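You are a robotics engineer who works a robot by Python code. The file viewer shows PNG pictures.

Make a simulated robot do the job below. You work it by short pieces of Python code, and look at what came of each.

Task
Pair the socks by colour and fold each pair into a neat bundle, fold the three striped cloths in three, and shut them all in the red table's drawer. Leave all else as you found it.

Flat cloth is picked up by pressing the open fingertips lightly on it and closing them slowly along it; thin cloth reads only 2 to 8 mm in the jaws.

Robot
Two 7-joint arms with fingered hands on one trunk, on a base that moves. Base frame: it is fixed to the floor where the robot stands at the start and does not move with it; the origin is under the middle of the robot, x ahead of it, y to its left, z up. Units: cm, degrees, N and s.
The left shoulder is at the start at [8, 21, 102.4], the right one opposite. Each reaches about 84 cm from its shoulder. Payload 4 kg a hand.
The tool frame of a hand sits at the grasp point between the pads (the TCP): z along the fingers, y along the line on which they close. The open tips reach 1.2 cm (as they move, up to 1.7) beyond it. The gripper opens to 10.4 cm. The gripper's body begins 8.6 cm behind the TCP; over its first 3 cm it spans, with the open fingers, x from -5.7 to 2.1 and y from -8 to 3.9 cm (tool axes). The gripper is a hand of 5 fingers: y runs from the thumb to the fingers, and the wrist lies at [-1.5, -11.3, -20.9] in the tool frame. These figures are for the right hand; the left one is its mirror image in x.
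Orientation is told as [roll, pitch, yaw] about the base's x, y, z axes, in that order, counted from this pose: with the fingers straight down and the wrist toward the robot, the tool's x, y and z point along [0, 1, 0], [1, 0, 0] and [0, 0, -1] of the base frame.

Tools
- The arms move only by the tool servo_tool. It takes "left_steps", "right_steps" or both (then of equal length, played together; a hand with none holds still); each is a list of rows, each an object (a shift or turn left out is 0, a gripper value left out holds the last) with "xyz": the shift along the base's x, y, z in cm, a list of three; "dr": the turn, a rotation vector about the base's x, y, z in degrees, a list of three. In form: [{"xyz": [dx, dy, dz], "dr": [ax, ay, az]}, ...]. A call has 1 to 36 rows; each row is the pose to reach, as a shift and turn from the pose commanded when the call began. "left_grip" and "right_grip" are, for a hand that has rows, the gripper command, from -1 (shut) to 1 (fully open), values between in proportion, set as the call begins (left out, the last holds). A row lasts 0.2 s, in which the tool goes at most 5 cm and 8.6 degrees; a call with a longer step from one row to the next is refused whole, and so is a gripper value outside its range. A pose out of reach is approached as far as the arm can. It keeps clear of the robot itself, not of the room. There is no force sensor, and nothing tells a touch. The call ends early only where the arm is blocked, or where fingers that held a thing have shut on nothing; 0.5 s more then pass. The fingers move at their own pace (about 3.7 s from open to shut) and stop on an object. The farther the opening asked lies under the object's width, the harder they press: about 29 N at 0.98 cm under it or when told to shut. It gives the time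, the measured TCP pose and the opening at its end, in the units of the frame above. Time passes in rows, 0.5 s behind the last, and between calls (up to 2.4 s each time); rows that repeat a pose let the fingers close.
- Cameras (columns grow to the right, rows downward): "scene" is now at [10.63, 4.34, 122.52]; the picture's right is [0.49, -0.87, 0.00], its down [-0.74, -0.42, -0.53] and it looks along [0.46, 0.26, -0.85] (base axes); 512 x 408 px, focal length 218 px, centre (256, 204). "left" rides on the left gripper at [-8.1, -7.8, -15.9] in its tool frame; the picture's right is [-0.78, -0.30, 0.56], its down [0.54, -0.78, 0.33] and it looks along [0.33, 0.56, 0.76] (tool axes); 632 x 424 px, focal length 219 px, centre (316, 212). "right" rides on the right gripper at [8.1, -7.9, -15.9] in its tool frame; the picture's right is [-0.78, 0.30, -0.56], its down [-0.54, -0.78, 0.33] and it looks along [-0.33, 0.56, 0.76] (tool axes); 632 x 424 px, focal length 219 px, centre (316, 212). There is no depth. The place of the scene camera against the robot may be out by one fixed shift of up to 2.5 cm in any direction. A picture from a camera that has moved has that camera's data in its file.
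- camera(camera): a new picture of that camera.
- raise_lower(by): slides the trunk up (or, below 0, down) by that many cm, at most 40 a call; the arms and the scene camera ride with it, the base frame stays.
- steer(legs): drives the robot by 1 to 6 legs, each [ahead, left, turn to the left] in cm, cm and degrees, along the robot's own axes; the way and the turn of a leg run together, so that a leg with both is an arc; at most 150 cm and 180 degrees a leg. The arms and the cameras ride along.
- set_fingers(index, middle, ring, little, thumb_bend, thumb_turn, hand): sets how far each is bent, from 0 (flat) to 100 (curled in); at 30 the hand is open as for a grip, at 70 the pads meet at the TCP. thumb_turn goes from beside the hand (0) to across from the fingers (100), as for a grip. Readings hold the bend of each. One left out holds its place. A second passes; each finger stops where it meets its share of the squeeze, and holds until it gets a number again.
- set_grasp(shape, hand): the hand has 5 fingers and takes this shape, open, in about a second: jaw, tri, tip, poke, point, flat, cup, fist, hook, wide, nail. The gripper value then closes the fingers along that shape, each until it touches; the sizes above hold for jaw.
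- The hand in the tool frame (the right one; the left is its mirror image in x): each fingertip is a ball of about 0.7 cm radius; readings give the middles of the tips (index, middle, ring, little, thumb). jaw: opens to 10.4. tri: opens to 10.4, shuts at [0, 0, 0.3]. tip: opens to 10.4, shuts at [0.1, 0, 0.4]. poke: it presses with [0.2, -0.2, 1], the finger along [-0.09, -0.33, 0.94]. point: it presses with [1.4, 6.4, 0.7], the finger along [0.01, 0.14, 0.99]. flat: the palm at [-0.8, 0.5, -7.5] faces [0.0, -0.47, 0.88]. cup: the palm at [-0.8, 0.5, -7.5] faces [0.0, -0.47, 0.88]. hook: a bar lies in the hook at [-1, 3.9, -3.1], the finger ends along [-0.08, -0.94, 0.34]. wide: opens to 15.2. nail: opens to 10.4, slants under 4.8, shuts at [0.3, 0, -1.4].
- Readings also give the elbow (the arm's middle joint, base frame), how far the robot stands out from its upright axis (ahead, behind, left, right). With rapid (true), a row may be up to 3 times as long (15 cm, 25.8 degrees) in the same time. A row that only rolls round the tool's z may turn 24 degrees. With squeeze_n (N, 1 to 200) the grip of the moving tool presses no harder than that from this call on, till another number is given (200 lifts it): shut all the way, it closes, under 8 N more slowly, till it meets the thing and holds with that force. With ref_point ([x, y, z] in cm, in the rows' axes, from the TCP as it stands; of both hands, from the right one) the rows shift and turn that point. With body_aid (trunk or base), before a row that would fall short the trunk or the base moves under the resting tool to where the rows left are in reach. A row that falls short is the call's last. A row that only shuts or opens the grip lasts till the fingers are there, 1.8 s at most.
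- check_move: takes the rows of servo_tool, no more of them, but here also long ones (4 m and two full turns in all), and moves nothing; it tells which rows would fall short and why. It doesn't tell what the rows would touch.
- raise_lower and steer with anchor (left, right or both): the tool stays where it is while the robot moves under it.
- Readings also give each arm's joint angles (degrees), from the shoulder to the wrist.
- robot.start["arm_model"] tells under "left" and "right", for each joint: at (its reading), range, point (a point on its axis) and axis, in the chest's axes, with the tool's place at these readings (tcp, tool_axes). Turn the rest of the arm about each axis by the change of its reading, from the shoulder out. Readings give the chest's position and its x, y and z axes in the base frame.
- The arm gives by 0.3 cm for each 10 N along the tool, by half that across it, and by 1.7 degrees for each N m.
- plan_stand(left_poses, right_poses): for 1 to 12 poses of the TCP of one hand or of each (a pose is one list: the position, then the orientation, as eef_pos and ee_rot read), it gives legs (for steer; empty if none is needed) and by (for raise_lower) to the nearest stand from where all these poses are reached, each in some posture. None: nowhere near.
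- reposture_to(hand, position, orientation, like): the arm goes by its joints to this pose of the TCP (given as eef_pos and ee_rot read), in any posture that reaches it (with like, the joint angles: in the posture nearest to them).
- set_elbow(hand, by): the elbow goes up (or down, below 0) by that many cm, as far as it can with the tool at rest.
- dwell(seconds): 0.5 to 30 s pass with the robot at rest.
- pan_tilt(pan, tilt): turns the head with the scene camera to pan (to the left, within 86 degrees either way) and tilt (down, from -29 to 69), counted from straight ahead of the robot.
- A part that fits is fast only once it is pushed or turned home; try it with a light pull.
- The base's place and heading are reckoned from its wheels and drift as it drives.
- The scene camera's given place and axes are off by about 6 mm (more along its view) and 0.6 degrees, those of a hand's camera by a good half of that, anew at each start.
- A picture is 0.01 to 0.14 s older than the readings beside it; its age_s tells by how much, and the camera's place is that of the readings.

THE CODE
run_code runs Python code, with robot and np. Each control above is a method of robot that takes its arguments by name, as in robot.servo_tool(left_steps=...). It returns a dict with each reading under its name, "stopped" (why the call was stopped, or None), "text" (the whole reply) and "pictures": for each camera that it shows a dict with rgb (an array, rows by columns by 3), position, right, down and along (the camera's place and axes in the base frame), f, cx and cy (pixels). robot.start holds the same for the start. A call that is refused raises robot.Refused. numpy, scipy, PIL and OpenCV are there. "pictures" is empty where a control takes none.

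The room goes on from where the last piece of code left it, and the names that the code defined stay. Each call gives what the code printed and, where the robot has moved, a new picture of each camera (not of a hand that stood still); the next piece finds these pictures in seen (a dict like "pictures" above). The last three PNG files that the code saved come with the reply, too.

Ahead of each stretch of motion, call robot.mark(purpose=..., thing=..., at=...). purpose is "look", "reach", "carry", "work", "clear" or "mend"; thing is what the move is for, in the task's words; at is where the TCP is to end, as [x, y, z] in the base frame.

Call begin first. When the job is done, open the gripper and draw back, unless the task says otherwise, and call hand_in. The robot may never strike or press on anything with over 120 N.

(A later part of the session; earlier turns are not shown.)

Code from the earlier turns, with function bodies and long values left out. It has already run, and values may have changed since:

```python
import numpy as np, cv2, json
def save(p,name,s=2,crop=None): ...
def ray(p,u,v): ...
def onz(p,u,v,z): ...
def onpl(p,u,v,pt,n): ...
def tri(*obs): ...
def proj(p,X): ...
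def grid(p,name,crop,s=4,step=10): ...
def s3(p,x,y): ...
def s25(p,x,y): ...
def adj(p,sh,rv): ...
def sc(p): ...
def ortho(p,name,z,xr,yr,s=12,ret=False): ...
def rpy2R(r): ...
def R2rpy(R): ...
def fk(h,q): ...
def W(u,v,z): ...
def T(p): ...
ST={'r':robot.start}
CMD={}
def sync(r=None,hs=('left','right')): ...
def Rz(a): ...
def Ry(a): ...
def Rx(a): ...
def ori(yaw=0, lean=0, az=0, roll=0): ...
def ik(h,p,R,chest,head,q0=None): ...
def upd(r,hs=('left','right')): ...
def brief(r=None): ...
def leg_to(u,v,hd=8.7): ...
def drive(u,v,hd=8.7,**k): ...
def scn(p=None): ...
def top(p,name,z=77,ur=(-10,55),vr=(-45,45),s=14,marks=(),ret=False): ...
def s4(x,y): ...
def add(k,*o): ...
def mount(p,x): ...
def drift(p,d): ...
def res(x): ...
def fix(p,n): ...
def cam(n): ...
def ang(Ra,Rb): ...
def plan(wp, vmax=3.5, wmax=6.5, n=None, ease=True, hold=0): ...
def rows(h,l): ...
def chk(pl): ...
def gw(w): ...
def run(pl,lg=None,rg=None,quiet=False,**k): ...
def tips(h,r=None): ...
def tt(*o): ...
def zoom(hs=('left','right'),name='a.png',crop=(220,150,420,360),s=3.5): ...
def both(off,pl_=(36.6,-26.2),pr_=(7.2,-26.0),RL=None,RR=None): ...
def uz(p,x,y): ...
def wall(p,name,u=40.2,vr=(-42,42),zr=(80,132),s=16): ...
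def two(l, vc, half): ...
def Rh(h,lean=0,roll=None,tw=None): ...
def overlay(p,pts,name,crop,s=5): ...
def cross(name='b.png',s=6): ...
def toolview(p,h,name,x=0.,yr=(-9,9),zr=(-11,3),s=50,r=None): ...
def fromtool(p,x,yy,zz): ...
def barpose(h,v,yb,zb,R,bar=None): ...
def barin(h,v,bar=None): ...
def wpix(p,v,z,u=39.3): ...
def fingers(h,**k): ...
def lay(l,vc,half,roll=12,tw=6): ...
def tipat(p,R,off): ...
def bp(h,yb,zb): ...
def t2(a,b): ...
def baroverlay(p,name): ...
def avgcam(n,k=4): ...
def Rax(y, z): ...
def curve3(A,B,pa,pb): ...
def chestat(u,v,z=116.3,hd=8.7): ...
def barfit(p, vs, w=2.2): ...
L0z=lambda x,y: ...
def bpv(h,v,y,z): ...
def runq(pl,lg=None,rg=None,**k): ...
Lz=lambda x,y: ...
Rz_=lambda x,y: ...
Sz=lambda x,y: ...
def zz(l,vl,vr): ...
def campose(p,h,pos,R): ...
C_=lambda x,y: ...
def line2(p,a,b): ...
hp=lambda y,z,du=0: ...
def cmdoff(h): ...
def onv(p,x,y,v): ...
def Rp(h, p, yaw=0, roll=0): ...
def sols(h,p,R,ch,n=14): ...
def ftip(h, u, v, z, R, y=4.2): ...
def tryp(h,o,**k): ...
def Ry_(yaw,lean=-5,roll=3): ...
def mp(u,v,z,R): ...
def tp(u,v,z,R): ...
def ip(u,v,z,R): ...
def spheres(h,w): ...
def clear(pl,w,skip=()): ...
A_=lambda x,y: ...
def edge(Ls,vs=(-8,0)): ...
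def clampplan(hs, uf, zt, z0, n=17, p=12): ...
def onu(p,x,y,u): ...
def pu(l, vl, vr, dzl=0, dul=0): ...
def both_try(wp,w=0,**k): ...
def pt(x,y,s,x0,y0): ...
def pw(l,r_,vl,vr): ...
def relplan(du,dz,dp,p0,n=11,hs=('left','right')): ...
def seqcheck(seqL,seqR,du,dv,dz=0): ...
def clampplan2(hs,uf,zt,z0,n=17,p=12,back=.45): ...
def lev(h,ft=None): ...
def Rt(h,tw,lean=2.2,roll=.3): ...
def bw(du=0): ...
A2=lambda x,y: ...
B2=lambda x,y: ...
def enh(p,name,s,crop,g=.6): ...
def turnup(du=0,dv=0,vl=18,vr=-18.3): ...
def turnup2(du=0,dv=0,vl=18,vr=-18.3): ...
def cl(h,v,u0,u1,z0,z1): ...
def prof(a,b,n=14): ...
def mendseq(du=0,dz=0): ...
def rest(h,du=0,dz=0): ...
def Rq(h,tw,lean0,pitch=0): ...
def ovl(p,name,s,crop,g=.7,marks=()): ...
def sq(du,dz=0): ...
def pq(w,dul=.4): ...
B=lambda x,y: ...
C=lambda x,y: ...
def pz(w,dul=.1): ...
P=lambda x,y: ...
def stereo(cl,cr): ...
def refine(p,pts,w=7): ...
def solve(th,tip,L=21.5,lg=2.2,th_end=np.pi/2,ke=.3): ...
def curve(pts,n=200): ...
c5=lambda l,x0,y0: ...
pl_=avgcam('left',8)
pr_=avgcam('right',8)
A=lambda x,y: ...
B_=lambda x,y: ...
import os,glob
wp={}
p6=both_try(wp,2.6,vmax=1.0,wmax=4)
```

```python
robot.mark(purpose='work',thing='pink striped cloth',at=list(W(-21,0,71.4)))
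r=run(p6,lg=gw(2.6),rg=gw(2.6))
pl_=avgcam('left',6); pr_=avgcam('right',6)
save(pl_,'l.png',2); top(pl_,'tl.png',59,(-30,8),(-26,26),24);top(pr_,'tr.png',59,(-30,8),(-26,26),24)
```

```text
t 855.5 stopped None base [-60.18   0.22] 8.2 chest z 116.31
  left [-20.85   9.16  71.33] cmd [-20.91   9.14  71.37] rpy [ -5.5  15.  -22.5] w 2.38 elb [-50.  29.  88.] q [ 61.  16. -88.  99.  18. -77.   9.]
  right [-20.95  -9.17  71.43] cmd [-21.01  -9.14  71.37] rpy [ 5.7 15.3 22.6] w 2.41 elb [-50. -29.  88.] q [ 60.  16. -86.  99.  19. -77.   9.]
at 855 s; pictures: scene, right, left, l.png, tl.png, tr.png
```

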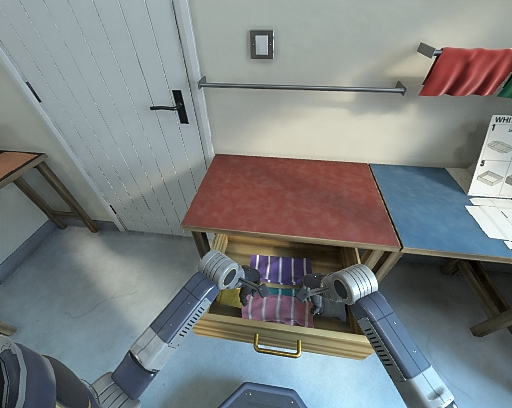

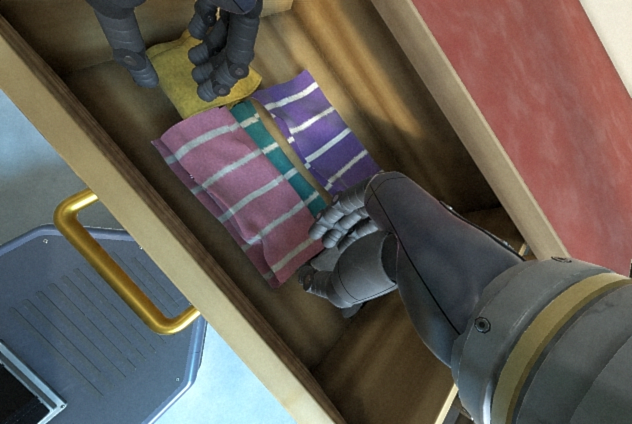

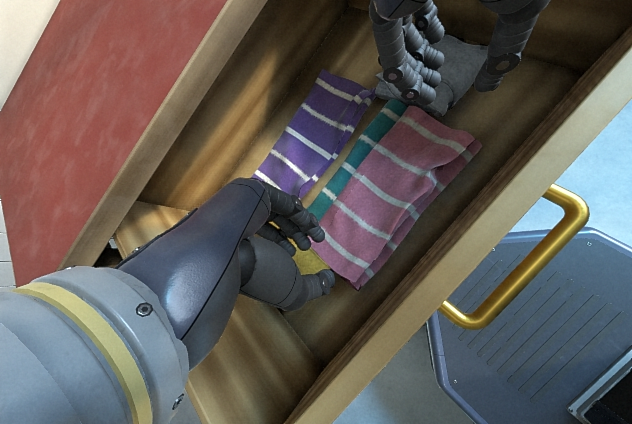

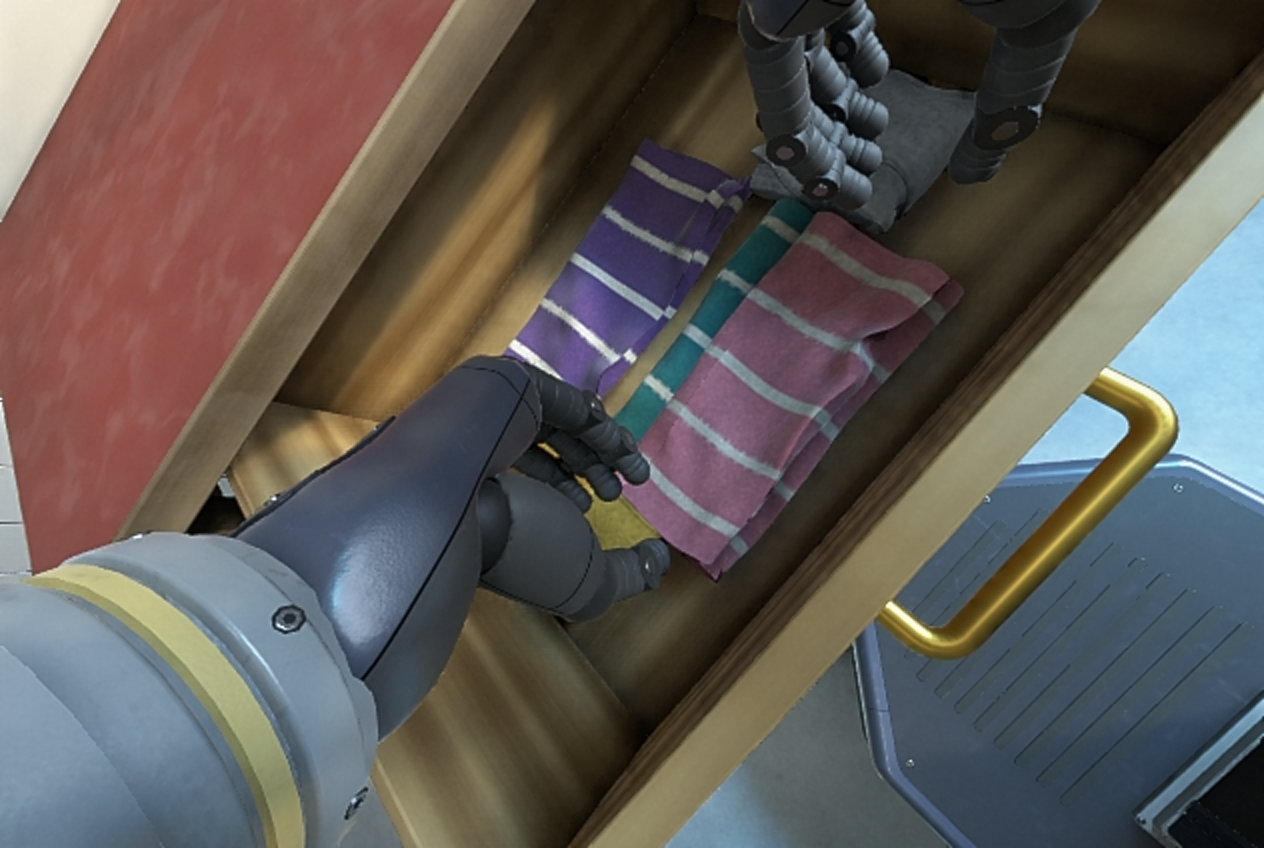

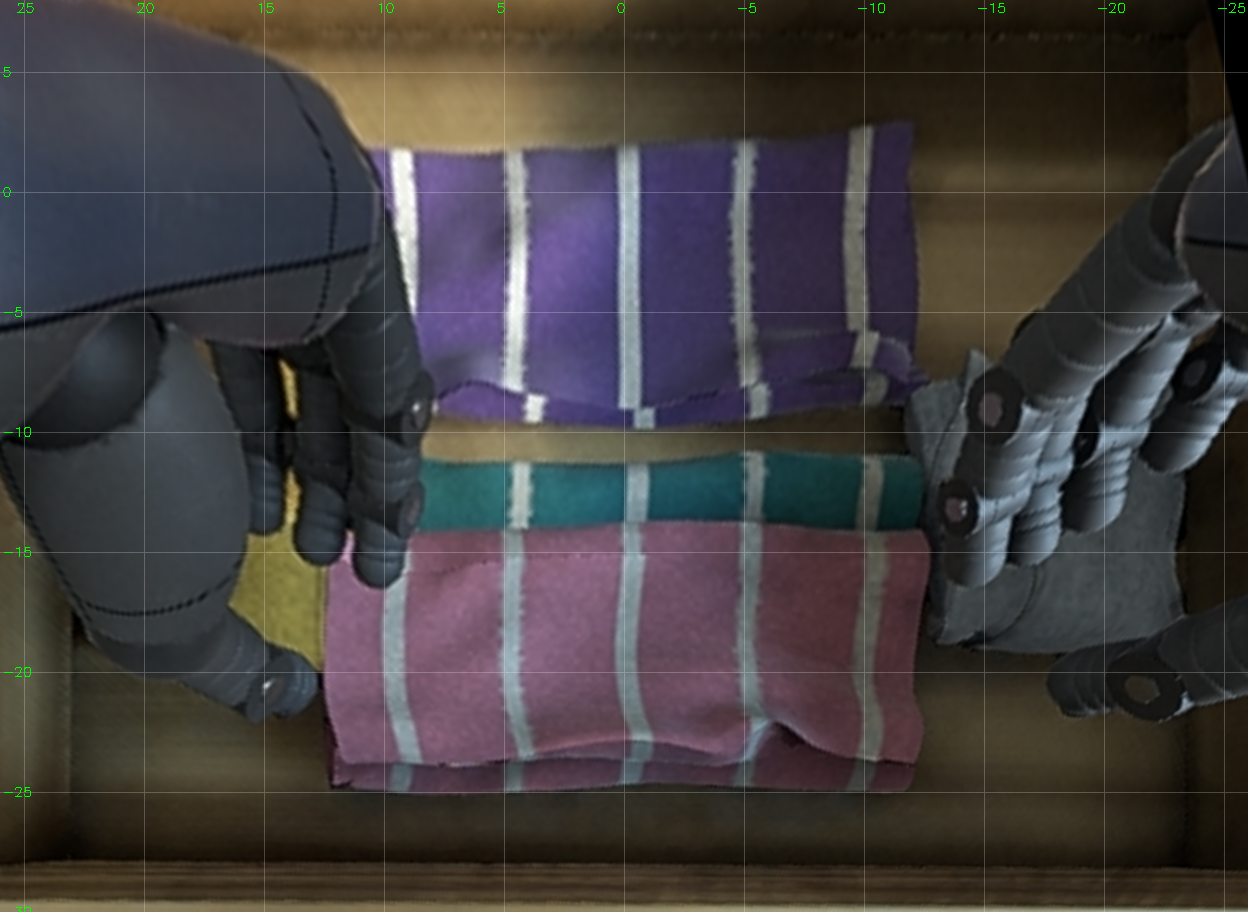

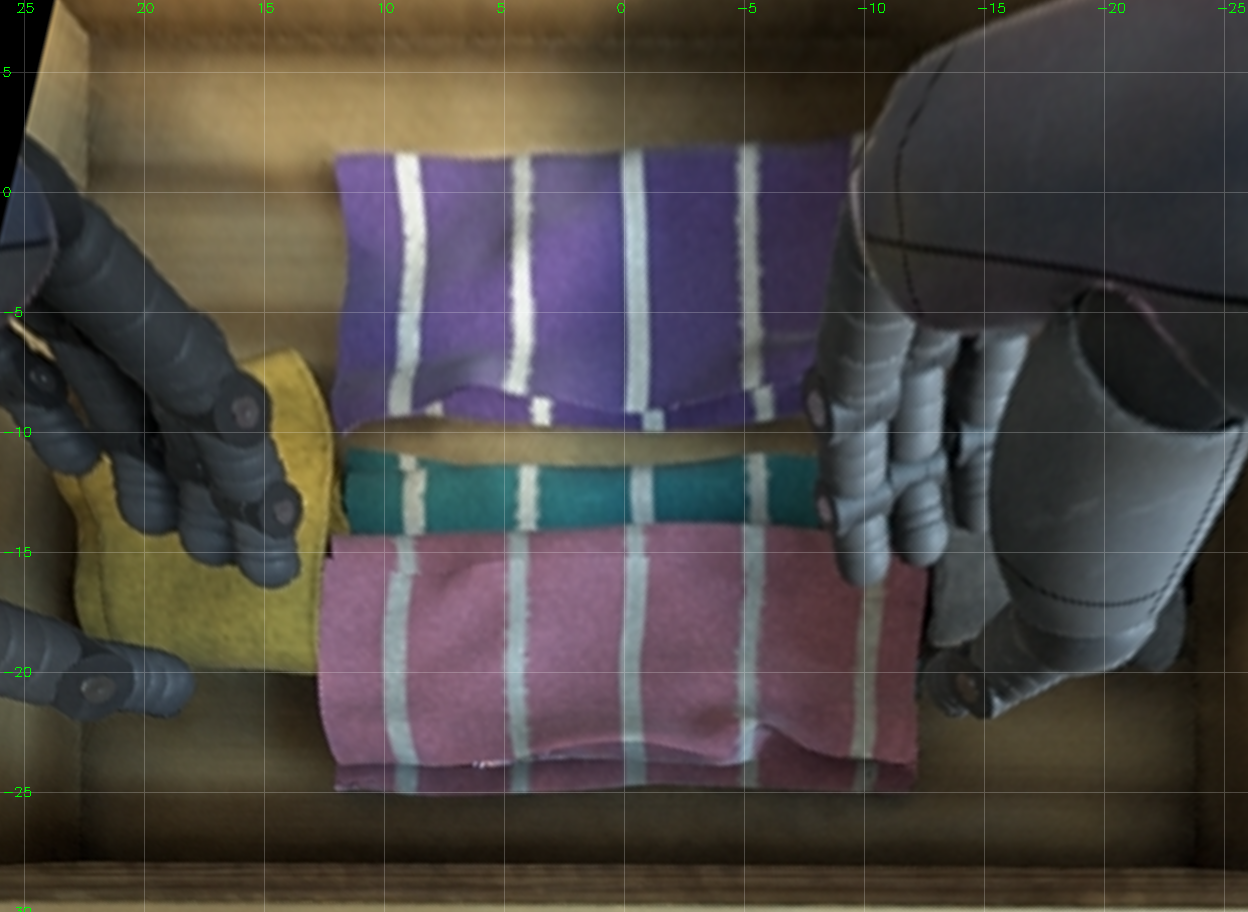

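```python
Q=lambda h,a,tw=22:Rq(h,tw,-2,a)
for pe,tw in [(45,12),(35,15),(25,15)]:
    wp={'left':[((-21.5,11,78),Q('left',-12)),((-24,17,84),Q('left',-6)),((-28,23,87),Q('left',0)),((-30,26,88),Q('left',3))],
        'right':[((-21.5,-10.5,78),Q('right',-12)),((-28,-13,80.5),Q('right',0,20)),((-35,-14.5,77.5),Q('right',pe*.55,(20+tw)/2)),((-34.5,-15,70),Q('right',pe,tw))]}
    p7=both_try(wp,0,vmax=3,wmax=6)
    w2={'right':wp['right']+[((-18,-15,69.5),Q('right',(pe+48)/2,tw*.75)),((-1.5,-15,69),Q('right',48,tw*.4))]}
    both_try(w2,0,vmax=3,wmax=6)
r=ST['r'];print({k:r[k] for k in r if 'reach' in k or 'stand' in k or 'extent' in k});print(r['text'][:1500])
```

```text
15 ['every row is in reach']
{('right', 'panel'): (2.0, 'row', 14, 'sph', 11), 'hands': 3.2}
26 ['every row is in reach']
{('right', 'panel'): (-4.9, 'row', 23, 'sph', 27), ('right', 'wallR'): (1.6, 'row', 23, 'sph', 27), ('right', 'top'): (0.0, 'row', 25, 'sph', 17)}
14 ['every row is in reach']
{('right', 'panel'): (1.5, 'row', 13, 'sph', 11), 'hands': 3.2}
24 ['every row is in reach']
{('right', 'panel'): (-4.4, 'row', 21, 'sph', 27), ('right', 'wallR'): (1.5, 'row', 22, 'sph', 27), ('right', 'top'): (-0.0, 'row', 23, 'sph', 17)}
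13 ['every row is in reach']
{('right', 'panel'): (0.8, 'row', 12, 'sph', 12), 'hands': 3.2}
23 ['every row is in reach']
{('right', 'panel'): (-4.0, 'row', 20, 'sph', 27), ('right', 'wallR'): (1.5, 'row', 21, 'sph', 27), ('right', 'top'): (-0.0, 'row', 22, 'sph', 17)}
{'stands out': [47.0, 27.0, 36.0, 36.0]}
t: 855.5
left_eef_pos: [23.2, 31.1, 71.33]
left_ee_rot: [-5.5, 15.0, -13.8]
left_grip_width: 2.38
left_shape: jaw
left_bend: [60.0, 60.0, 60.0, 60.0, 61.0, 100.0]
left_fingertips: [[-0.66, 2.02, 0.45], [1.07, 2.0, 0.37], [2.78, 2.0, 0.02], [4.2, 2.18, -1.15], [0.02, -2.12, 0.36]]
left_joint angles: [61.4, 16.1, -87.6, 99.2, 18.1, -77.0, 9.0]
left_elbow: [-8.8, 46.51, 87.5]
right_eef_pos: [25.88, 12.97, 71.43]
right_ee_rot: [5.7, 15.3, 31.3]
right_grip_width: 2.41
right_shape: jaw
right_bend: [60.0, 60.0, 60.0, 60.0, 61.0, 100.0]
right_fingertips: [[0.58, 2.03, 0.36], [-1.06, 2.0, 0.39], [-2.73, 2.13, 0.0], [-4.24, 2.24, -1.23], [0.07, -2.11, 0.29]]
right_joint angles: [60.1, 16.5, -86.5, 99.0, 18.9, -77.4, 8.7]
right_elbow: [-0.0, -11.2, 87.5]
left joints allow a turn about the tool's z of: [180.0, -80.0]
right joints allow a turn about the tool's z of: [80.0, -180.0]
trunk travel left (down, up): [-53.8, 30.2]
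robot x, y, heading: [-14.32, 16.31, 8.2]
stands out: [47.0, 27.0, 36.0, 36.0]
chest position: [-14.4, 16.22, 116.31]
chest axes: [[0.9892, 0.1466, -0.0018], [-0.1466, 0.9892, 0.0], [0.0018, 0.0002, 1.0]]
head pan, tilt: [8.0, 45.0]
at 855 s; pictures: scene
```

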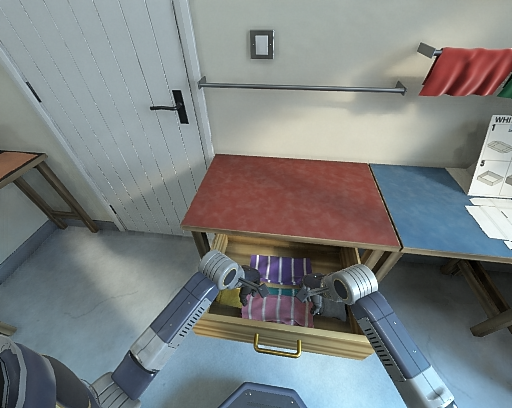

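```python
wa={'left':[((-21,11,78),Q('left',-12)),((-23,17,84),Q('left',-6)),((-27,23,87),Q('left',0)),((-29,26,88),Q('left',3))],
    'right':[((-21.5,-10.5,78),Q('right',-12)),((-28,-13,80.7),Q('right',0,20)),((-35.5,-14.5,77),Q('right',20,17)),((-34.6,-15,67.5),Q('right',36,13))]}
pa=plan(wa,vmax=3,wmax=6);clear({'left':pa['left']},7);clear({'right':pa['right']},2.4)
sv=dict(CMD)
for h in pa: CMD[h]=pa[h][-1]
pb=plan({'right':[((-30,-15,66.6),Q('right',40,11)),((-18,-15,66),Q('right',45,8)),((-5.6,-15,65.6),Q('right',49,5))]},vmax=2,wmax=6)
clear(pb,2.4,skip=('panel',))
CMD.update(sv)
p8={'right':pa['right']+pb['right'],'left':pa['left']+[pa['left'][-1]]*len(pb['right'])}
c=robot.check_move(**{h+'_steps':rows(h,l) for h,l in p8.items()});print(len(p8['left']),c['text'][:400])
S=spheres('right',2.4)
for p,R in p8['right'][10:]:
    c=np.array([T(p+R@s[:3]) for s in S]);j=(c[:,0]+S[:,3])[c[:,2]<75.5].argmax() if (c[:,2]<75.5).any() else -1
    print(T(p).round(1),j,round((c[:,0]+S[:,3])[c[:,2]<75.5].max(),1) if j>=0 else '', 'cam',c[28].round(1))
```

```text
{('left', 'panel'): (1.4, 'row', 1, 'sph', 20)}
{('right', 'panel'): (0.9, 'row', 13, 'sph', 11)}
{('right', 'wallR'): (1.6, 'row', 16, 'sph', 27)}
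31 every row is in reach
left fingertips at the last pose, as now bent (base frame): [[14.4, 45.5, 87.6], [14.8, 47.1, 87.6], [15.2, 48.8, 88.0], [15.7, 50.2, 89.3], [10.6, 47.1, 87.6]]
right fingertips at the last pose, as now bent (base frame): [[43.4, 10.5, 66.8], [43.8, 8.8, 66.9], [43.9, 7.2, 67.3], [43.4, 5.7, 68.3], [40.8, 9.1, 63.9]]
[-35.5 -14.7  74.4] 2 -32.4 cam [-50.8  -9.   85. ]
[-35.3 -14.9  71.4] 5 -31.7 cam [-51.4  -8.9  80.7]
[-34.9 -15.   68.8] 9 -31.5 cam [-51.4  -8.9  77.1]
[-34.6 -15.   67.5] 11 -31.3 cam [-51.4  -8.8  75.3]
[-33.9 -15.   67.3] 11 -30.7 cam [-50.8  -8.8  75. ]
[-32.5 -15.   67. ] 11 -29.4 cam [-49.5  -8.7  74.4]
[-30.7 -15.   66.7] 11 -27.6 cam [-47.7  -8.6  73.6]
[-28.8 -15.   66.5] 11 -25.8 cam [-45.9  -8.5  73.2]
[-26.9 -15.   66.4] 11 -23.9 cam [-44.1  -8.4  72.8]
[-24.9 -15.   66.3] 11 -22.1 cam [-42.2  -8.3  72.5]
[-23.  -15.   66.2] 11 -20.2 cam [-40.3  -8.3  72.3]
[-21.1 -15.   66.1] 6 -18.4 cam [-38.4  -8.2  72. ]
[-19.2 -15.   66. ] 6 -16.5 cam [-36.6  -8.1  71.7]
[-17.3 -15.   66. ] 6 -14.6 cam [-34.7  -8.1  71.4]
[-15.4 -15.   65.9] 6 -12.7 cam [-32.8  -8.   71.2]
[-13.4 -15.   65.8] 6 -10.9 cam [-30.9  -7.9  71. ]
[-11.5 -15.   65.8] 6 -9.0 cam [-29.   -7.9  70.8]
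[ -9.6 -15.   65.7] 6 -7.1 cam [-27.1  -7.8  70.6]
[ -7.7 -15.   65.7] 6 -5.2 cam [-25.2  -7.7  70.4]
[ -6.3 -15.   65.6] 6 -3.8 cam [-23.8  -7.7  70.3]
[ -5.6 -15.   65.6] 6 -3.2 cam [-23.1  -7.7  70.2]
at 855 s; pictures: scene
```

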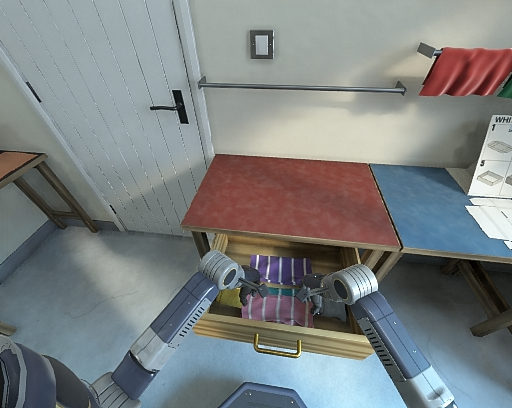

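```python
robot.mark(purpose='reach',thing="red table's drawer",at=list(W(-34.6,-15,67.5)))
r=run(pa,lg=1)
ps_=avgcam('scene',6);pl_=avgcam('left',4);pr_=avgcam('right',4)
top(ps_,'ts.png',59,(-36,10),(-30,30),18);top(pl_,'tl.png',59,(-36,10),(-30,30),18);save(pr_,'r.png',2)
```

```text
t 860.7 stopped None base [-60.18   0.22] 8.2 chest z 116.3
  left [-28.91  25.97  87.94] cmd [-29.  26.  88.] rpy [  0.9  -0.6 -22. ] w 10.3 elb [-62.  49. 115.] q [ 106.   86. -115.  137.   56.  -40.   19.]
  right [-34.63 -14.99  67.54] cmd [-34.6 -15.   67.5] rpy [ -8.8 -32.9  15.5] w 2.41 elb [-75. -30.  99.] q [-21. -50.  -6.  95.  34.  30. -37.]
at 861 s; pictures: scene, right, left, ts.png, tl.png, r.png
```

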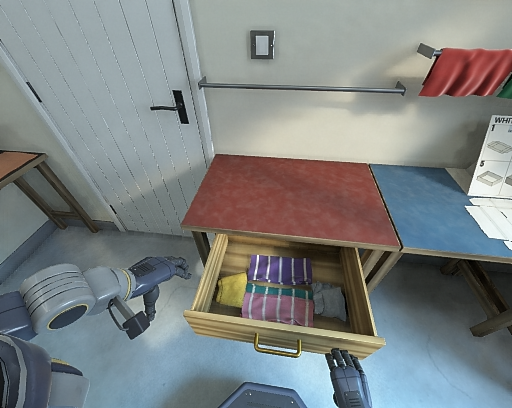

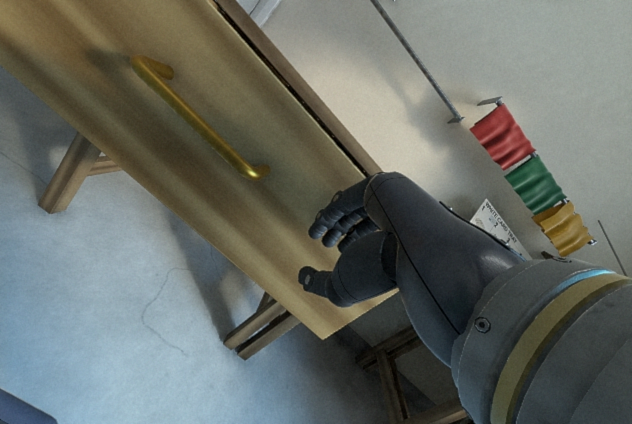

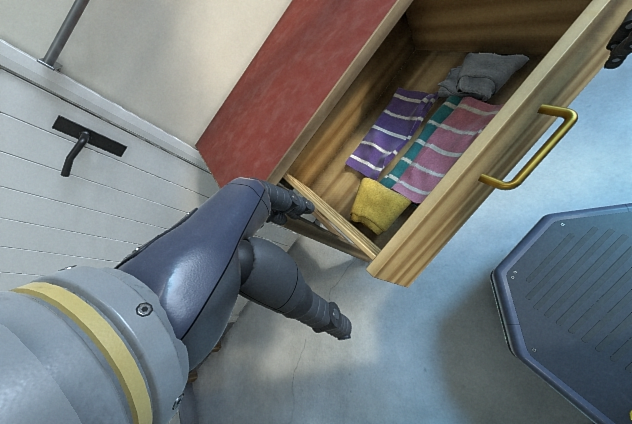

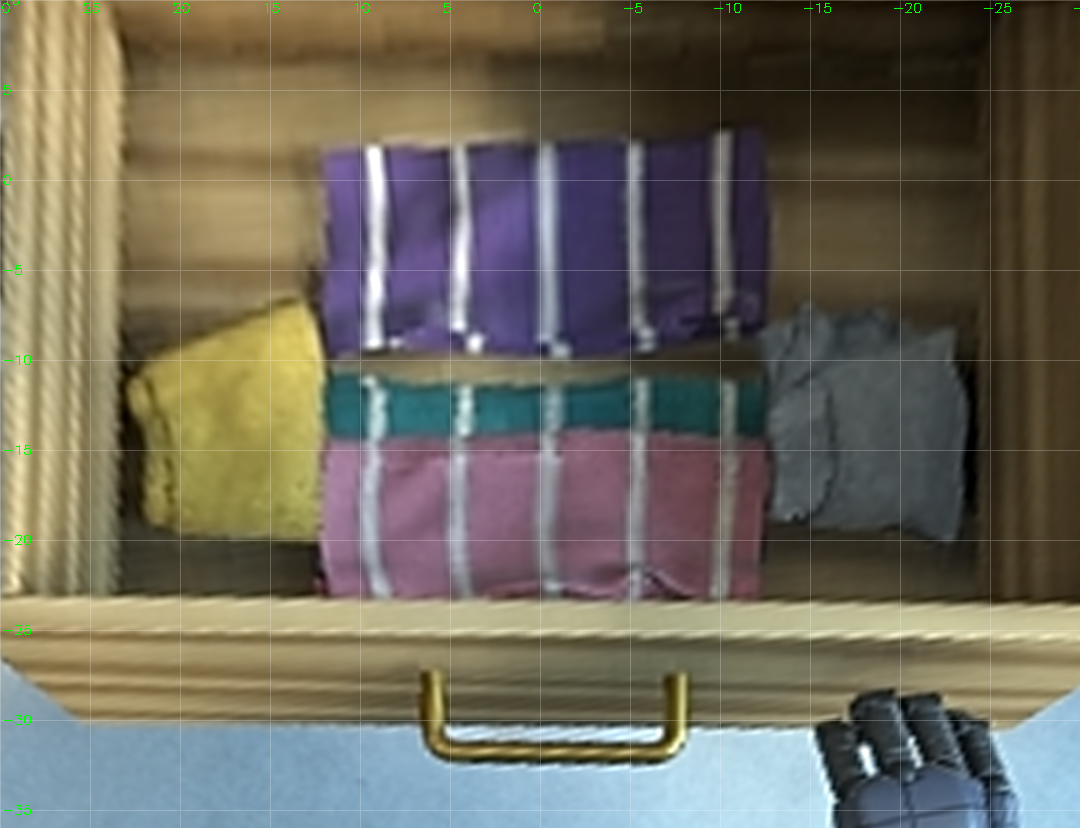

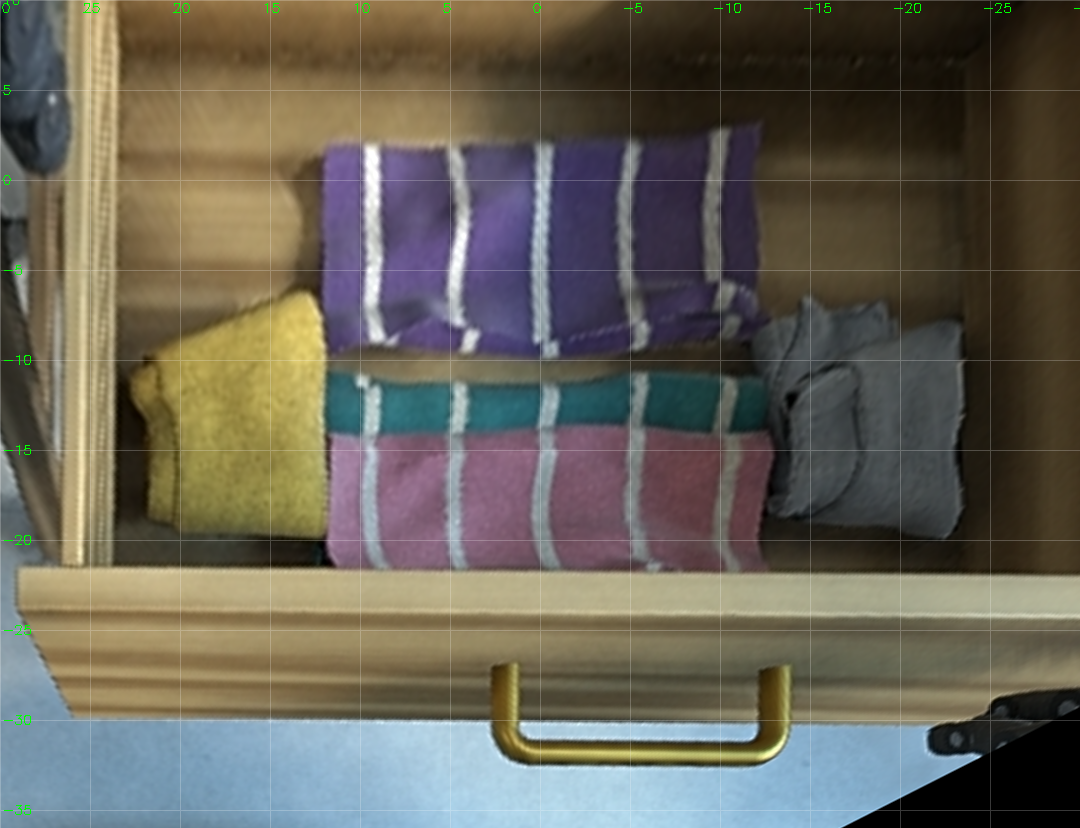

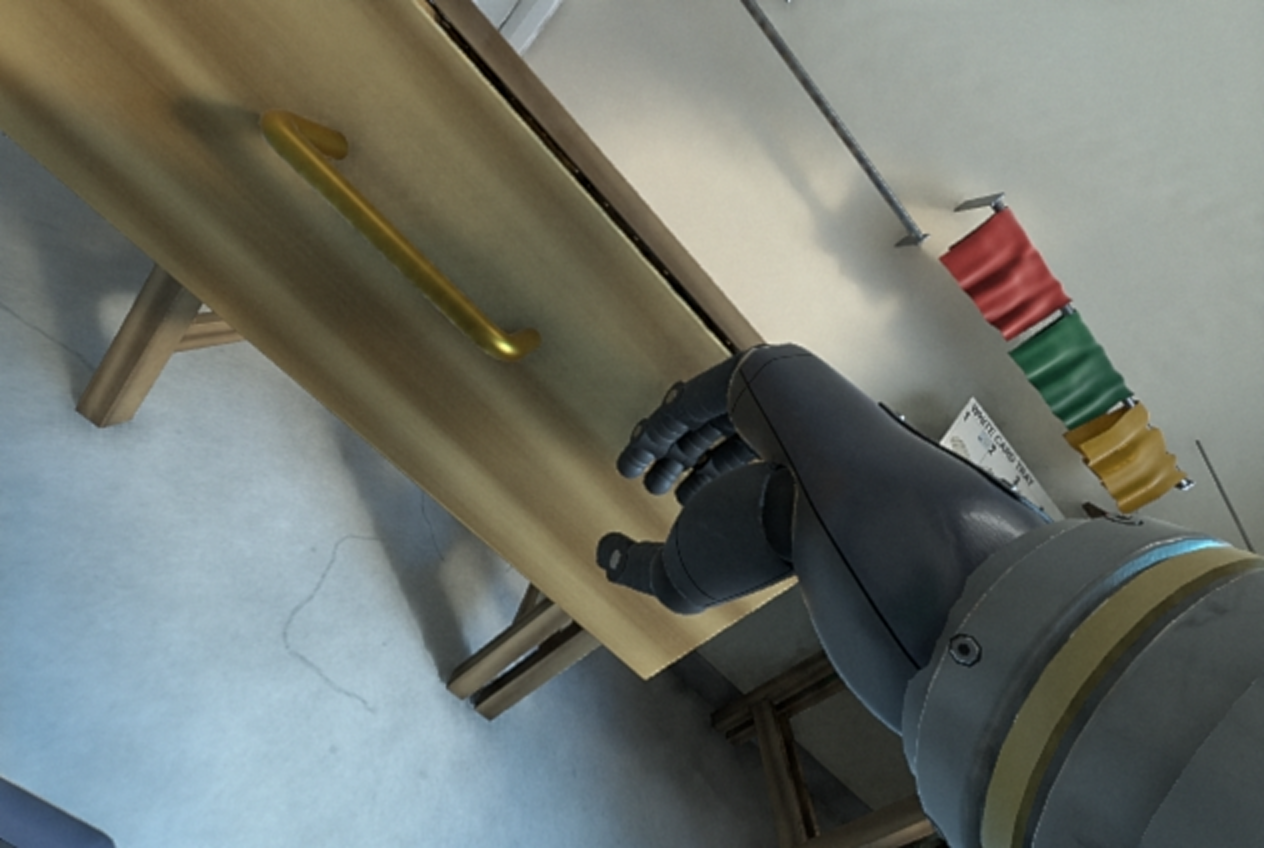

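```python
pb=both_try({'right':[((-30,-15,66.6),Q('right',40,11)),((-18,-15,66),Q('right',45,8)),((-5.6,-15,65.6),Q('right',49,5))]},2.4,vmax=1.7,wmax=6)
c=robot.check_move(right_steps=rows('right',pb['right']));assert 'every row is in reach' in c['text']
robot.mark(purpose='work',thing="red table's drawer",at=list(W(-2.6,-15,65.6)))
r=run(pb)
print(tips('right'),r['right_bend'])
ps_=avgcam('scene',6);pl_=avgcam('left',4);pr_=avgcam('right',4)
save(pr_,'r.png',2);save(pl_,'l.png',2);top(ps_,'ts.png',68.2,(-16,10),(-30,30),18)
```

```text
20 ['every row is in reach']
{('right', 'panel'): (-5.6, 'row', 17, 'sph', 27), ('right', 'wallR'): (1.6, 'row', 19, 'sph', 27)}
t 865.2 stopped None base [-60.18   0.22] 8.2 chest z 116.31
  left [-29.1   26.05  88.03] cmd [-29.  26.  88.] rpy [  0.9  -0.6 -22. ] w 10.3 elb [-62.  49. 115.] q [ 106.   87. -115.  137.   56.  -40.   19.]
  right [ -6.04 -14.82  65.88] cmd [ -5.6 -15.   65.6] rpy [ -6.1 -47.5   8.3] w 2.51 elb [-55. -21.  86.] q [-29.  -1.  20.  58.  11.  28. -13.]
[[ -4.46 -14.04  67.09]
 [ -4.34 -15.68  67.17]
 [ -4.44 -17.33  67.65]
 [ -5.17 -18.82  68.66]
 [ -7.24 -14.95  64.12]] [60.0, 60.0, 60.0, 60.0, 61.0, 100.0]
at 866 s; pictures: scene, right, r.png, l.png, ts.png
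```

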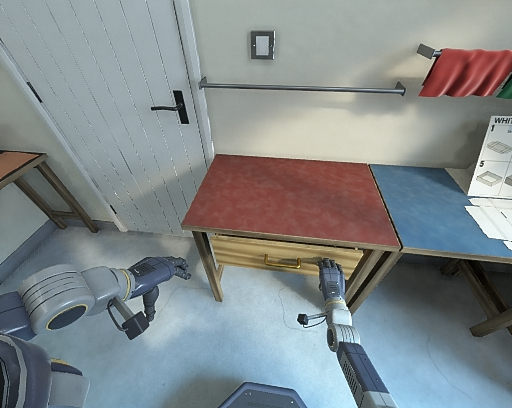

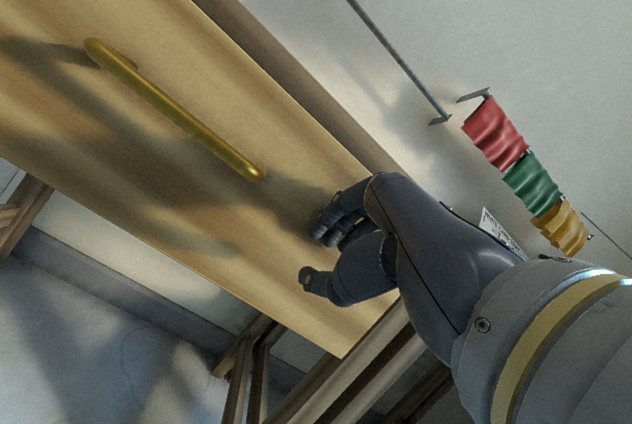

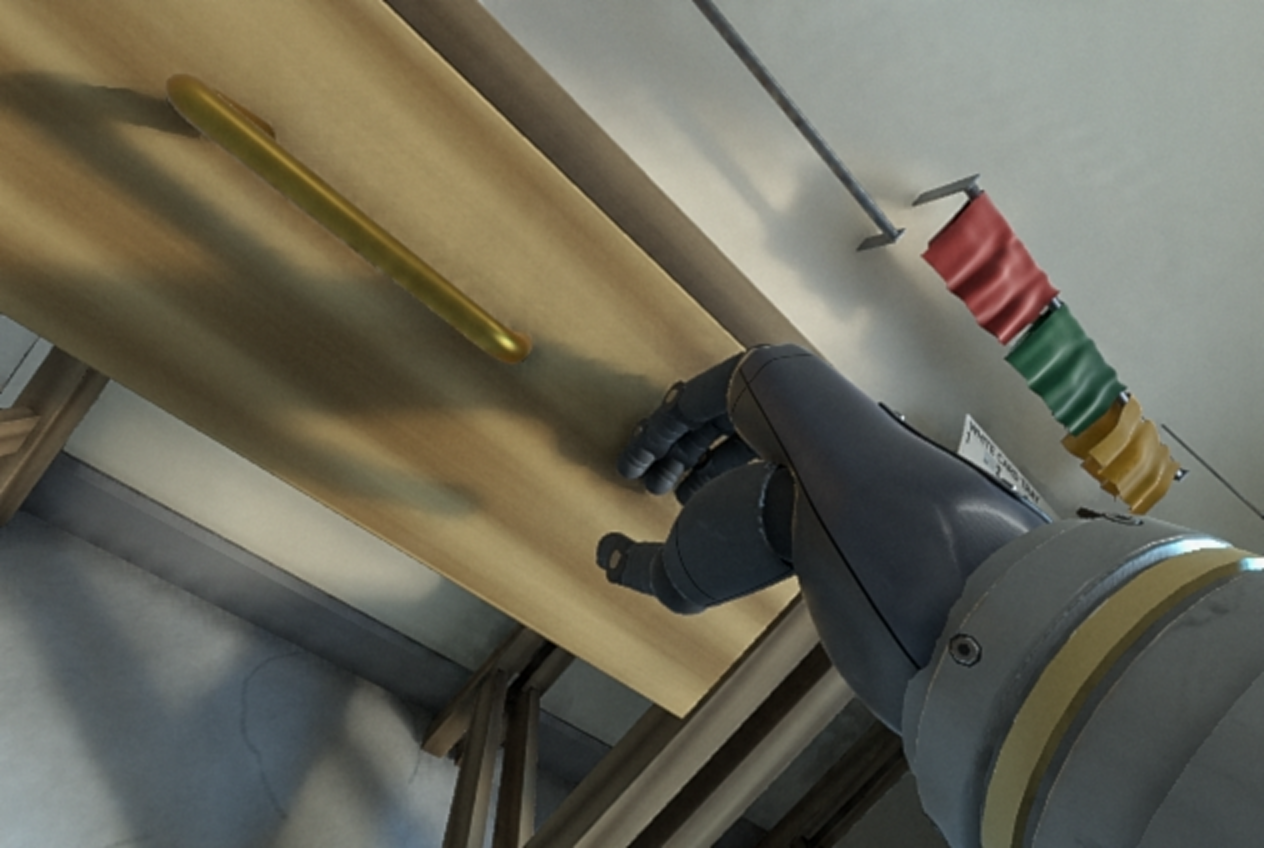

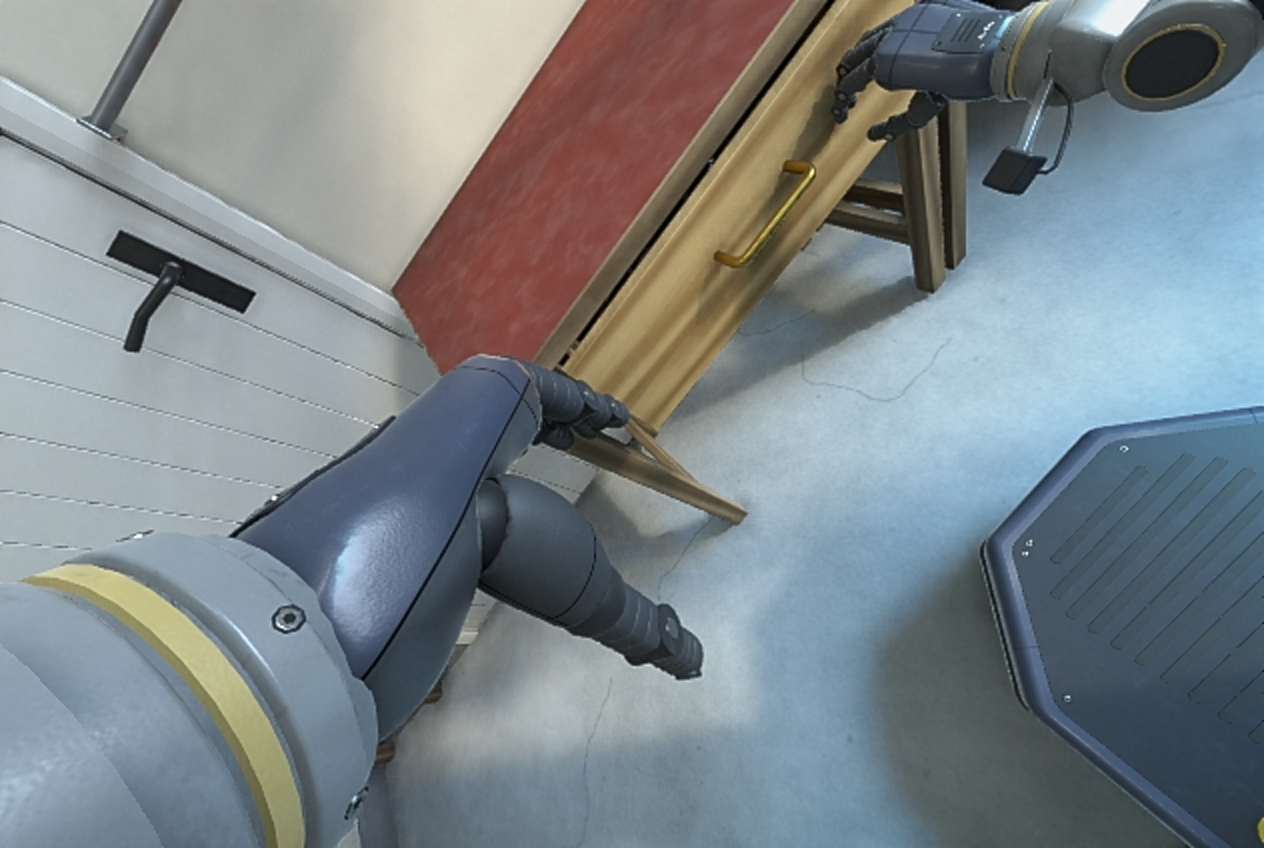

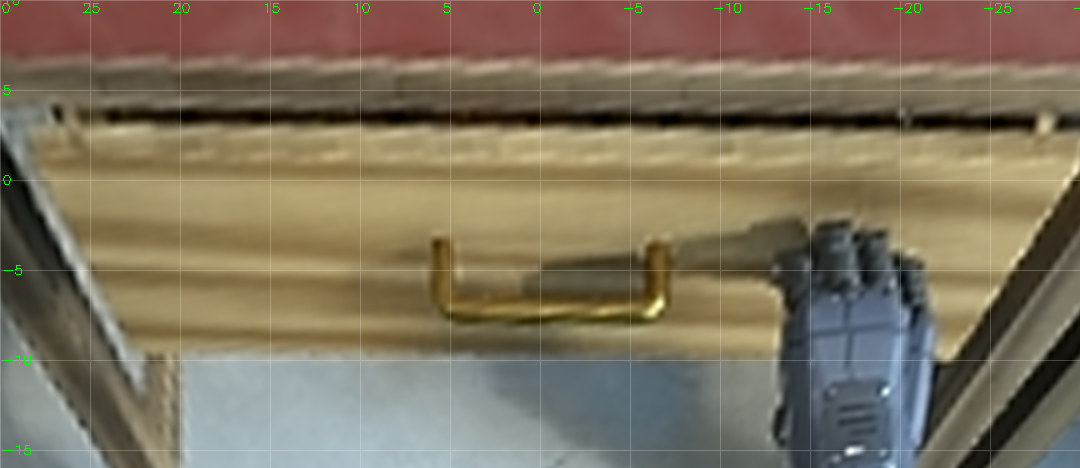

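```python
pc=both_try({'right':[((-1.9,-15,65.5),Q('right',49,5))]},2.4,vmax=.8,wmax=6)
r=run(pc)
print(tips('right'),r['right_bend'])
ps_=avgcam('scene',6);pl_=avgcam('left',4);pr_=avgcam('right',4)
save(pr_,'r.png',2);save(pl_,'l.png',2);top(ps_,'ts.png',68.2,(-16,10),(-30,30),18)
```

```text
7 ['every row is in reach']
{('right', 'wallR'): (1.6, 'row', 6, 'sph', 27), ('right', 'panel'): (-5.6, 'row', 0, 'sph', 27), ('right', 'top'): (2.8, 'row', 6, 'sph', 18)}
t 867.4 stopped None base [-60.19   0.22] 8.2 chest z 116.31
  left [-29.16  26.11  87.98] cmd [-29.  26.  88.] rpy [  0.9  -0.8 -22. ] w 10.3 elb [-63.  49. 115.] q [ 106.   86. -115.  137.   56.  -40.   19.]
  right [ -2.61 -14.91  65.95] cmd [ -1.9 -15.   65.5] rpy [ -6.1 -47.9   8.2] w 2.41 elb [-52. -20.  86.] q [-24.   6.  21.  51.   1.  28.  -7.]
[[ -1.04 -14.13  67.17]
 [ -1.27 -15.84  67.02]
 [ -1.03 -17.42  67.72]
 [ -1.77 -18.91  68.73]
 [ -3.8  -15.04  64.19]] [60.0, 62.0, 60.0, 60.0, 61.0, 100.0]
at 867 s; pictures: scene, right, r.png, l.png, ts.png
```

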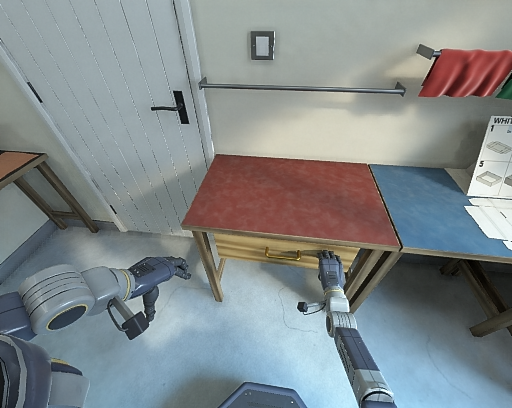

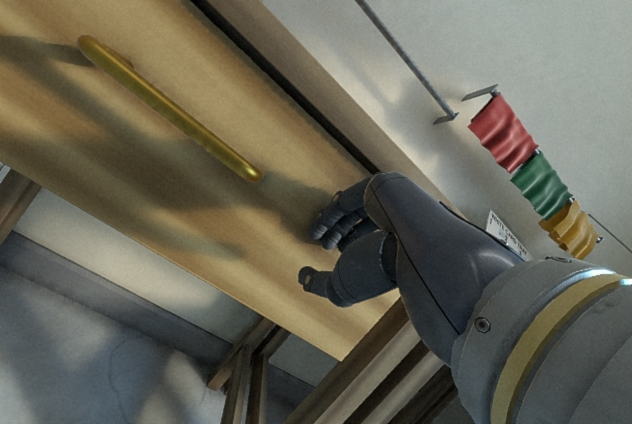

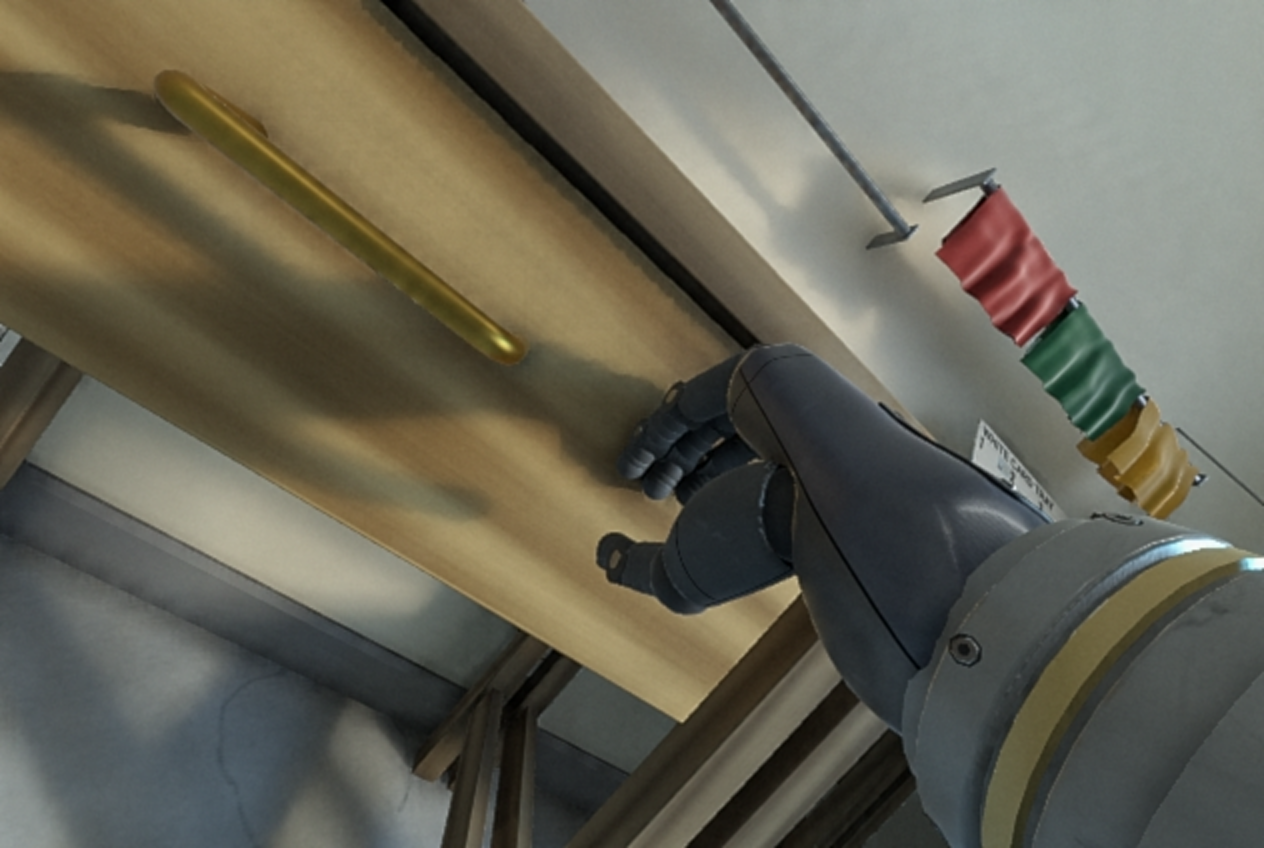

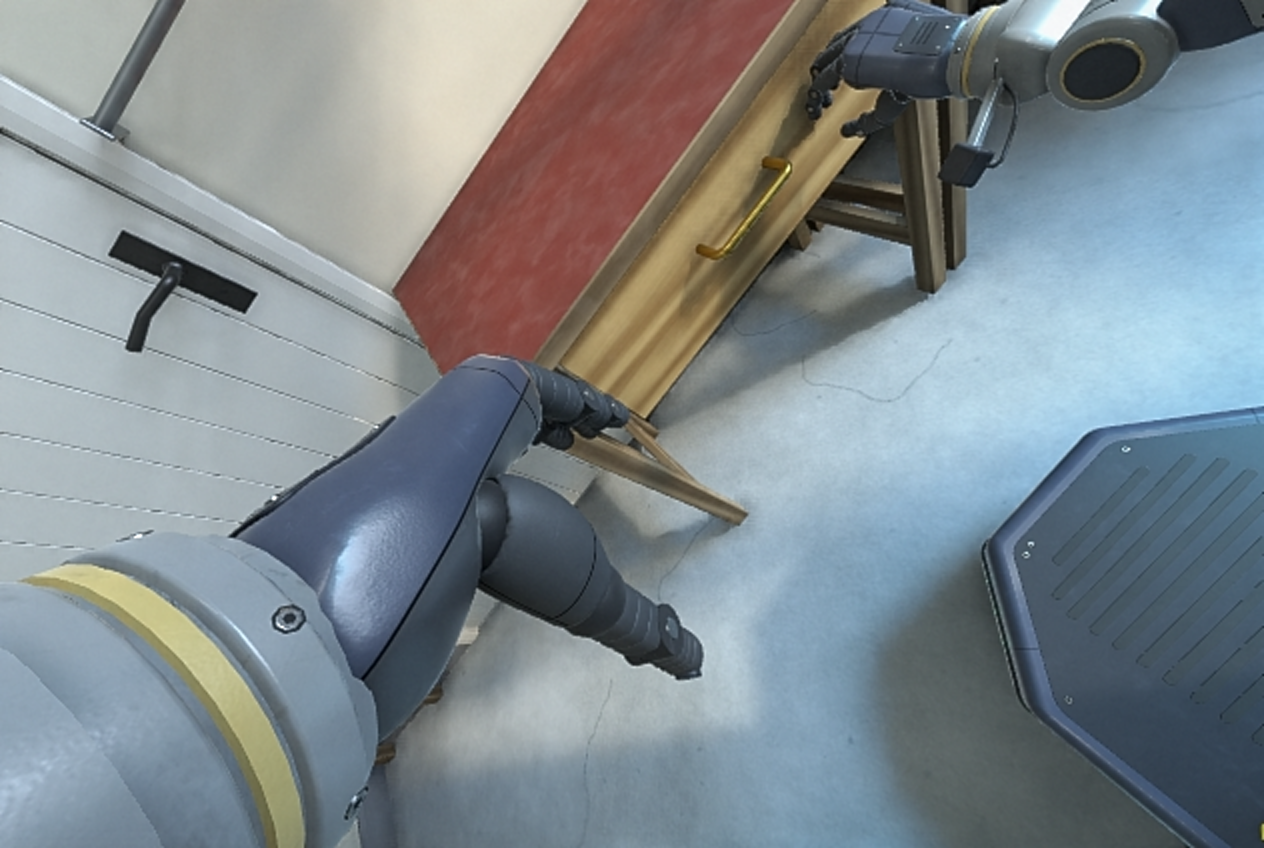

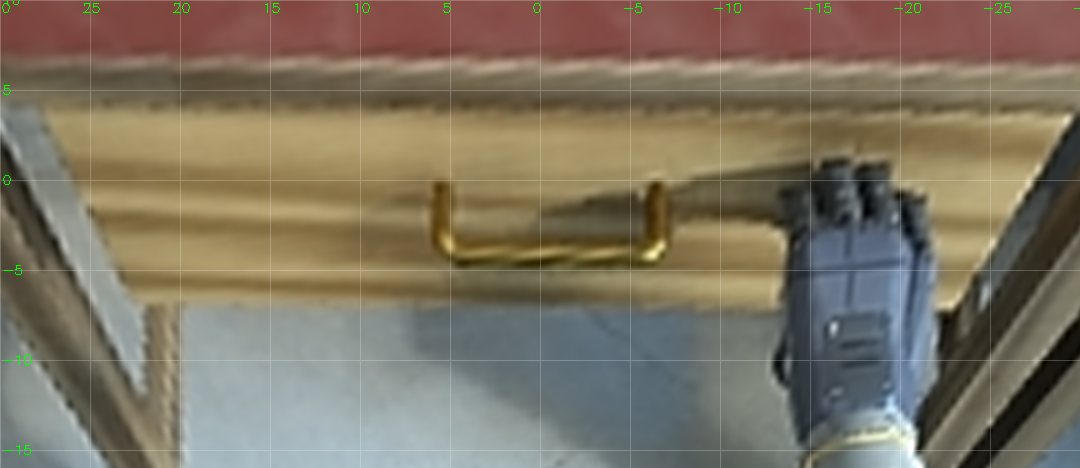

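```python
pd=both_try({'right':[((-10,-16,66.5),Q('right',48,6)),((-20,-20,74),Q('right',40,10)),((-25,-25,84),Q('right',25,15))]},10,vmax=2.6,wmax=6)
c=robot.check_move(right_steps=rows('right',pd['right']));assert 'every row is in reach' in c['text']
robot.mark(purpose='clear',thing="red table's drawer",at=list(W(-25,-25,84)))
r=run(pd,rg=1)
ps_=avgcam('scene',6)
save(ps_,'s.png',2);top(ps_,'ts.png',68.2,(-16,10),(-30,30),18);save(robot.start['pictures']['scene'],'s0.png',2)
```

```text
15 ['every row is in reach']
{('right', 'top'): (1.8, 'row', 0, 'sph', 17), ('right', 'wallR'): (1.2, 'row', 10, 'sph', 20), ('right', 'panel'): (-5.6, 'row', 1, 'sph', 27), ('right', 'floor'): (2.2, 'row', 0, 'sph', 20)}
t 871.3 stopped None base [-60.18   0.22] 8.2 chest z 116.24
  left [-28.97  25.97  87.94] cmd [-29.  26.  88.] rpy [  0.9  -0.7 -22. ] w 10.3 elb [-63.  49. 115.] q [ 106.   86. -115.  137.   56.  -40.   19.]
  right [-24.97 -25.02  84.01] cmd [-25. -25.  84.] rpy [ -6.4 -22.1  16.2] w 9.67 elb [-73. -32.  97.] q [-31. -46.  39. 131.  40. -33. -21.]
at 875 s; pictures: scene, right, s.png, ts.png, s0.png
```

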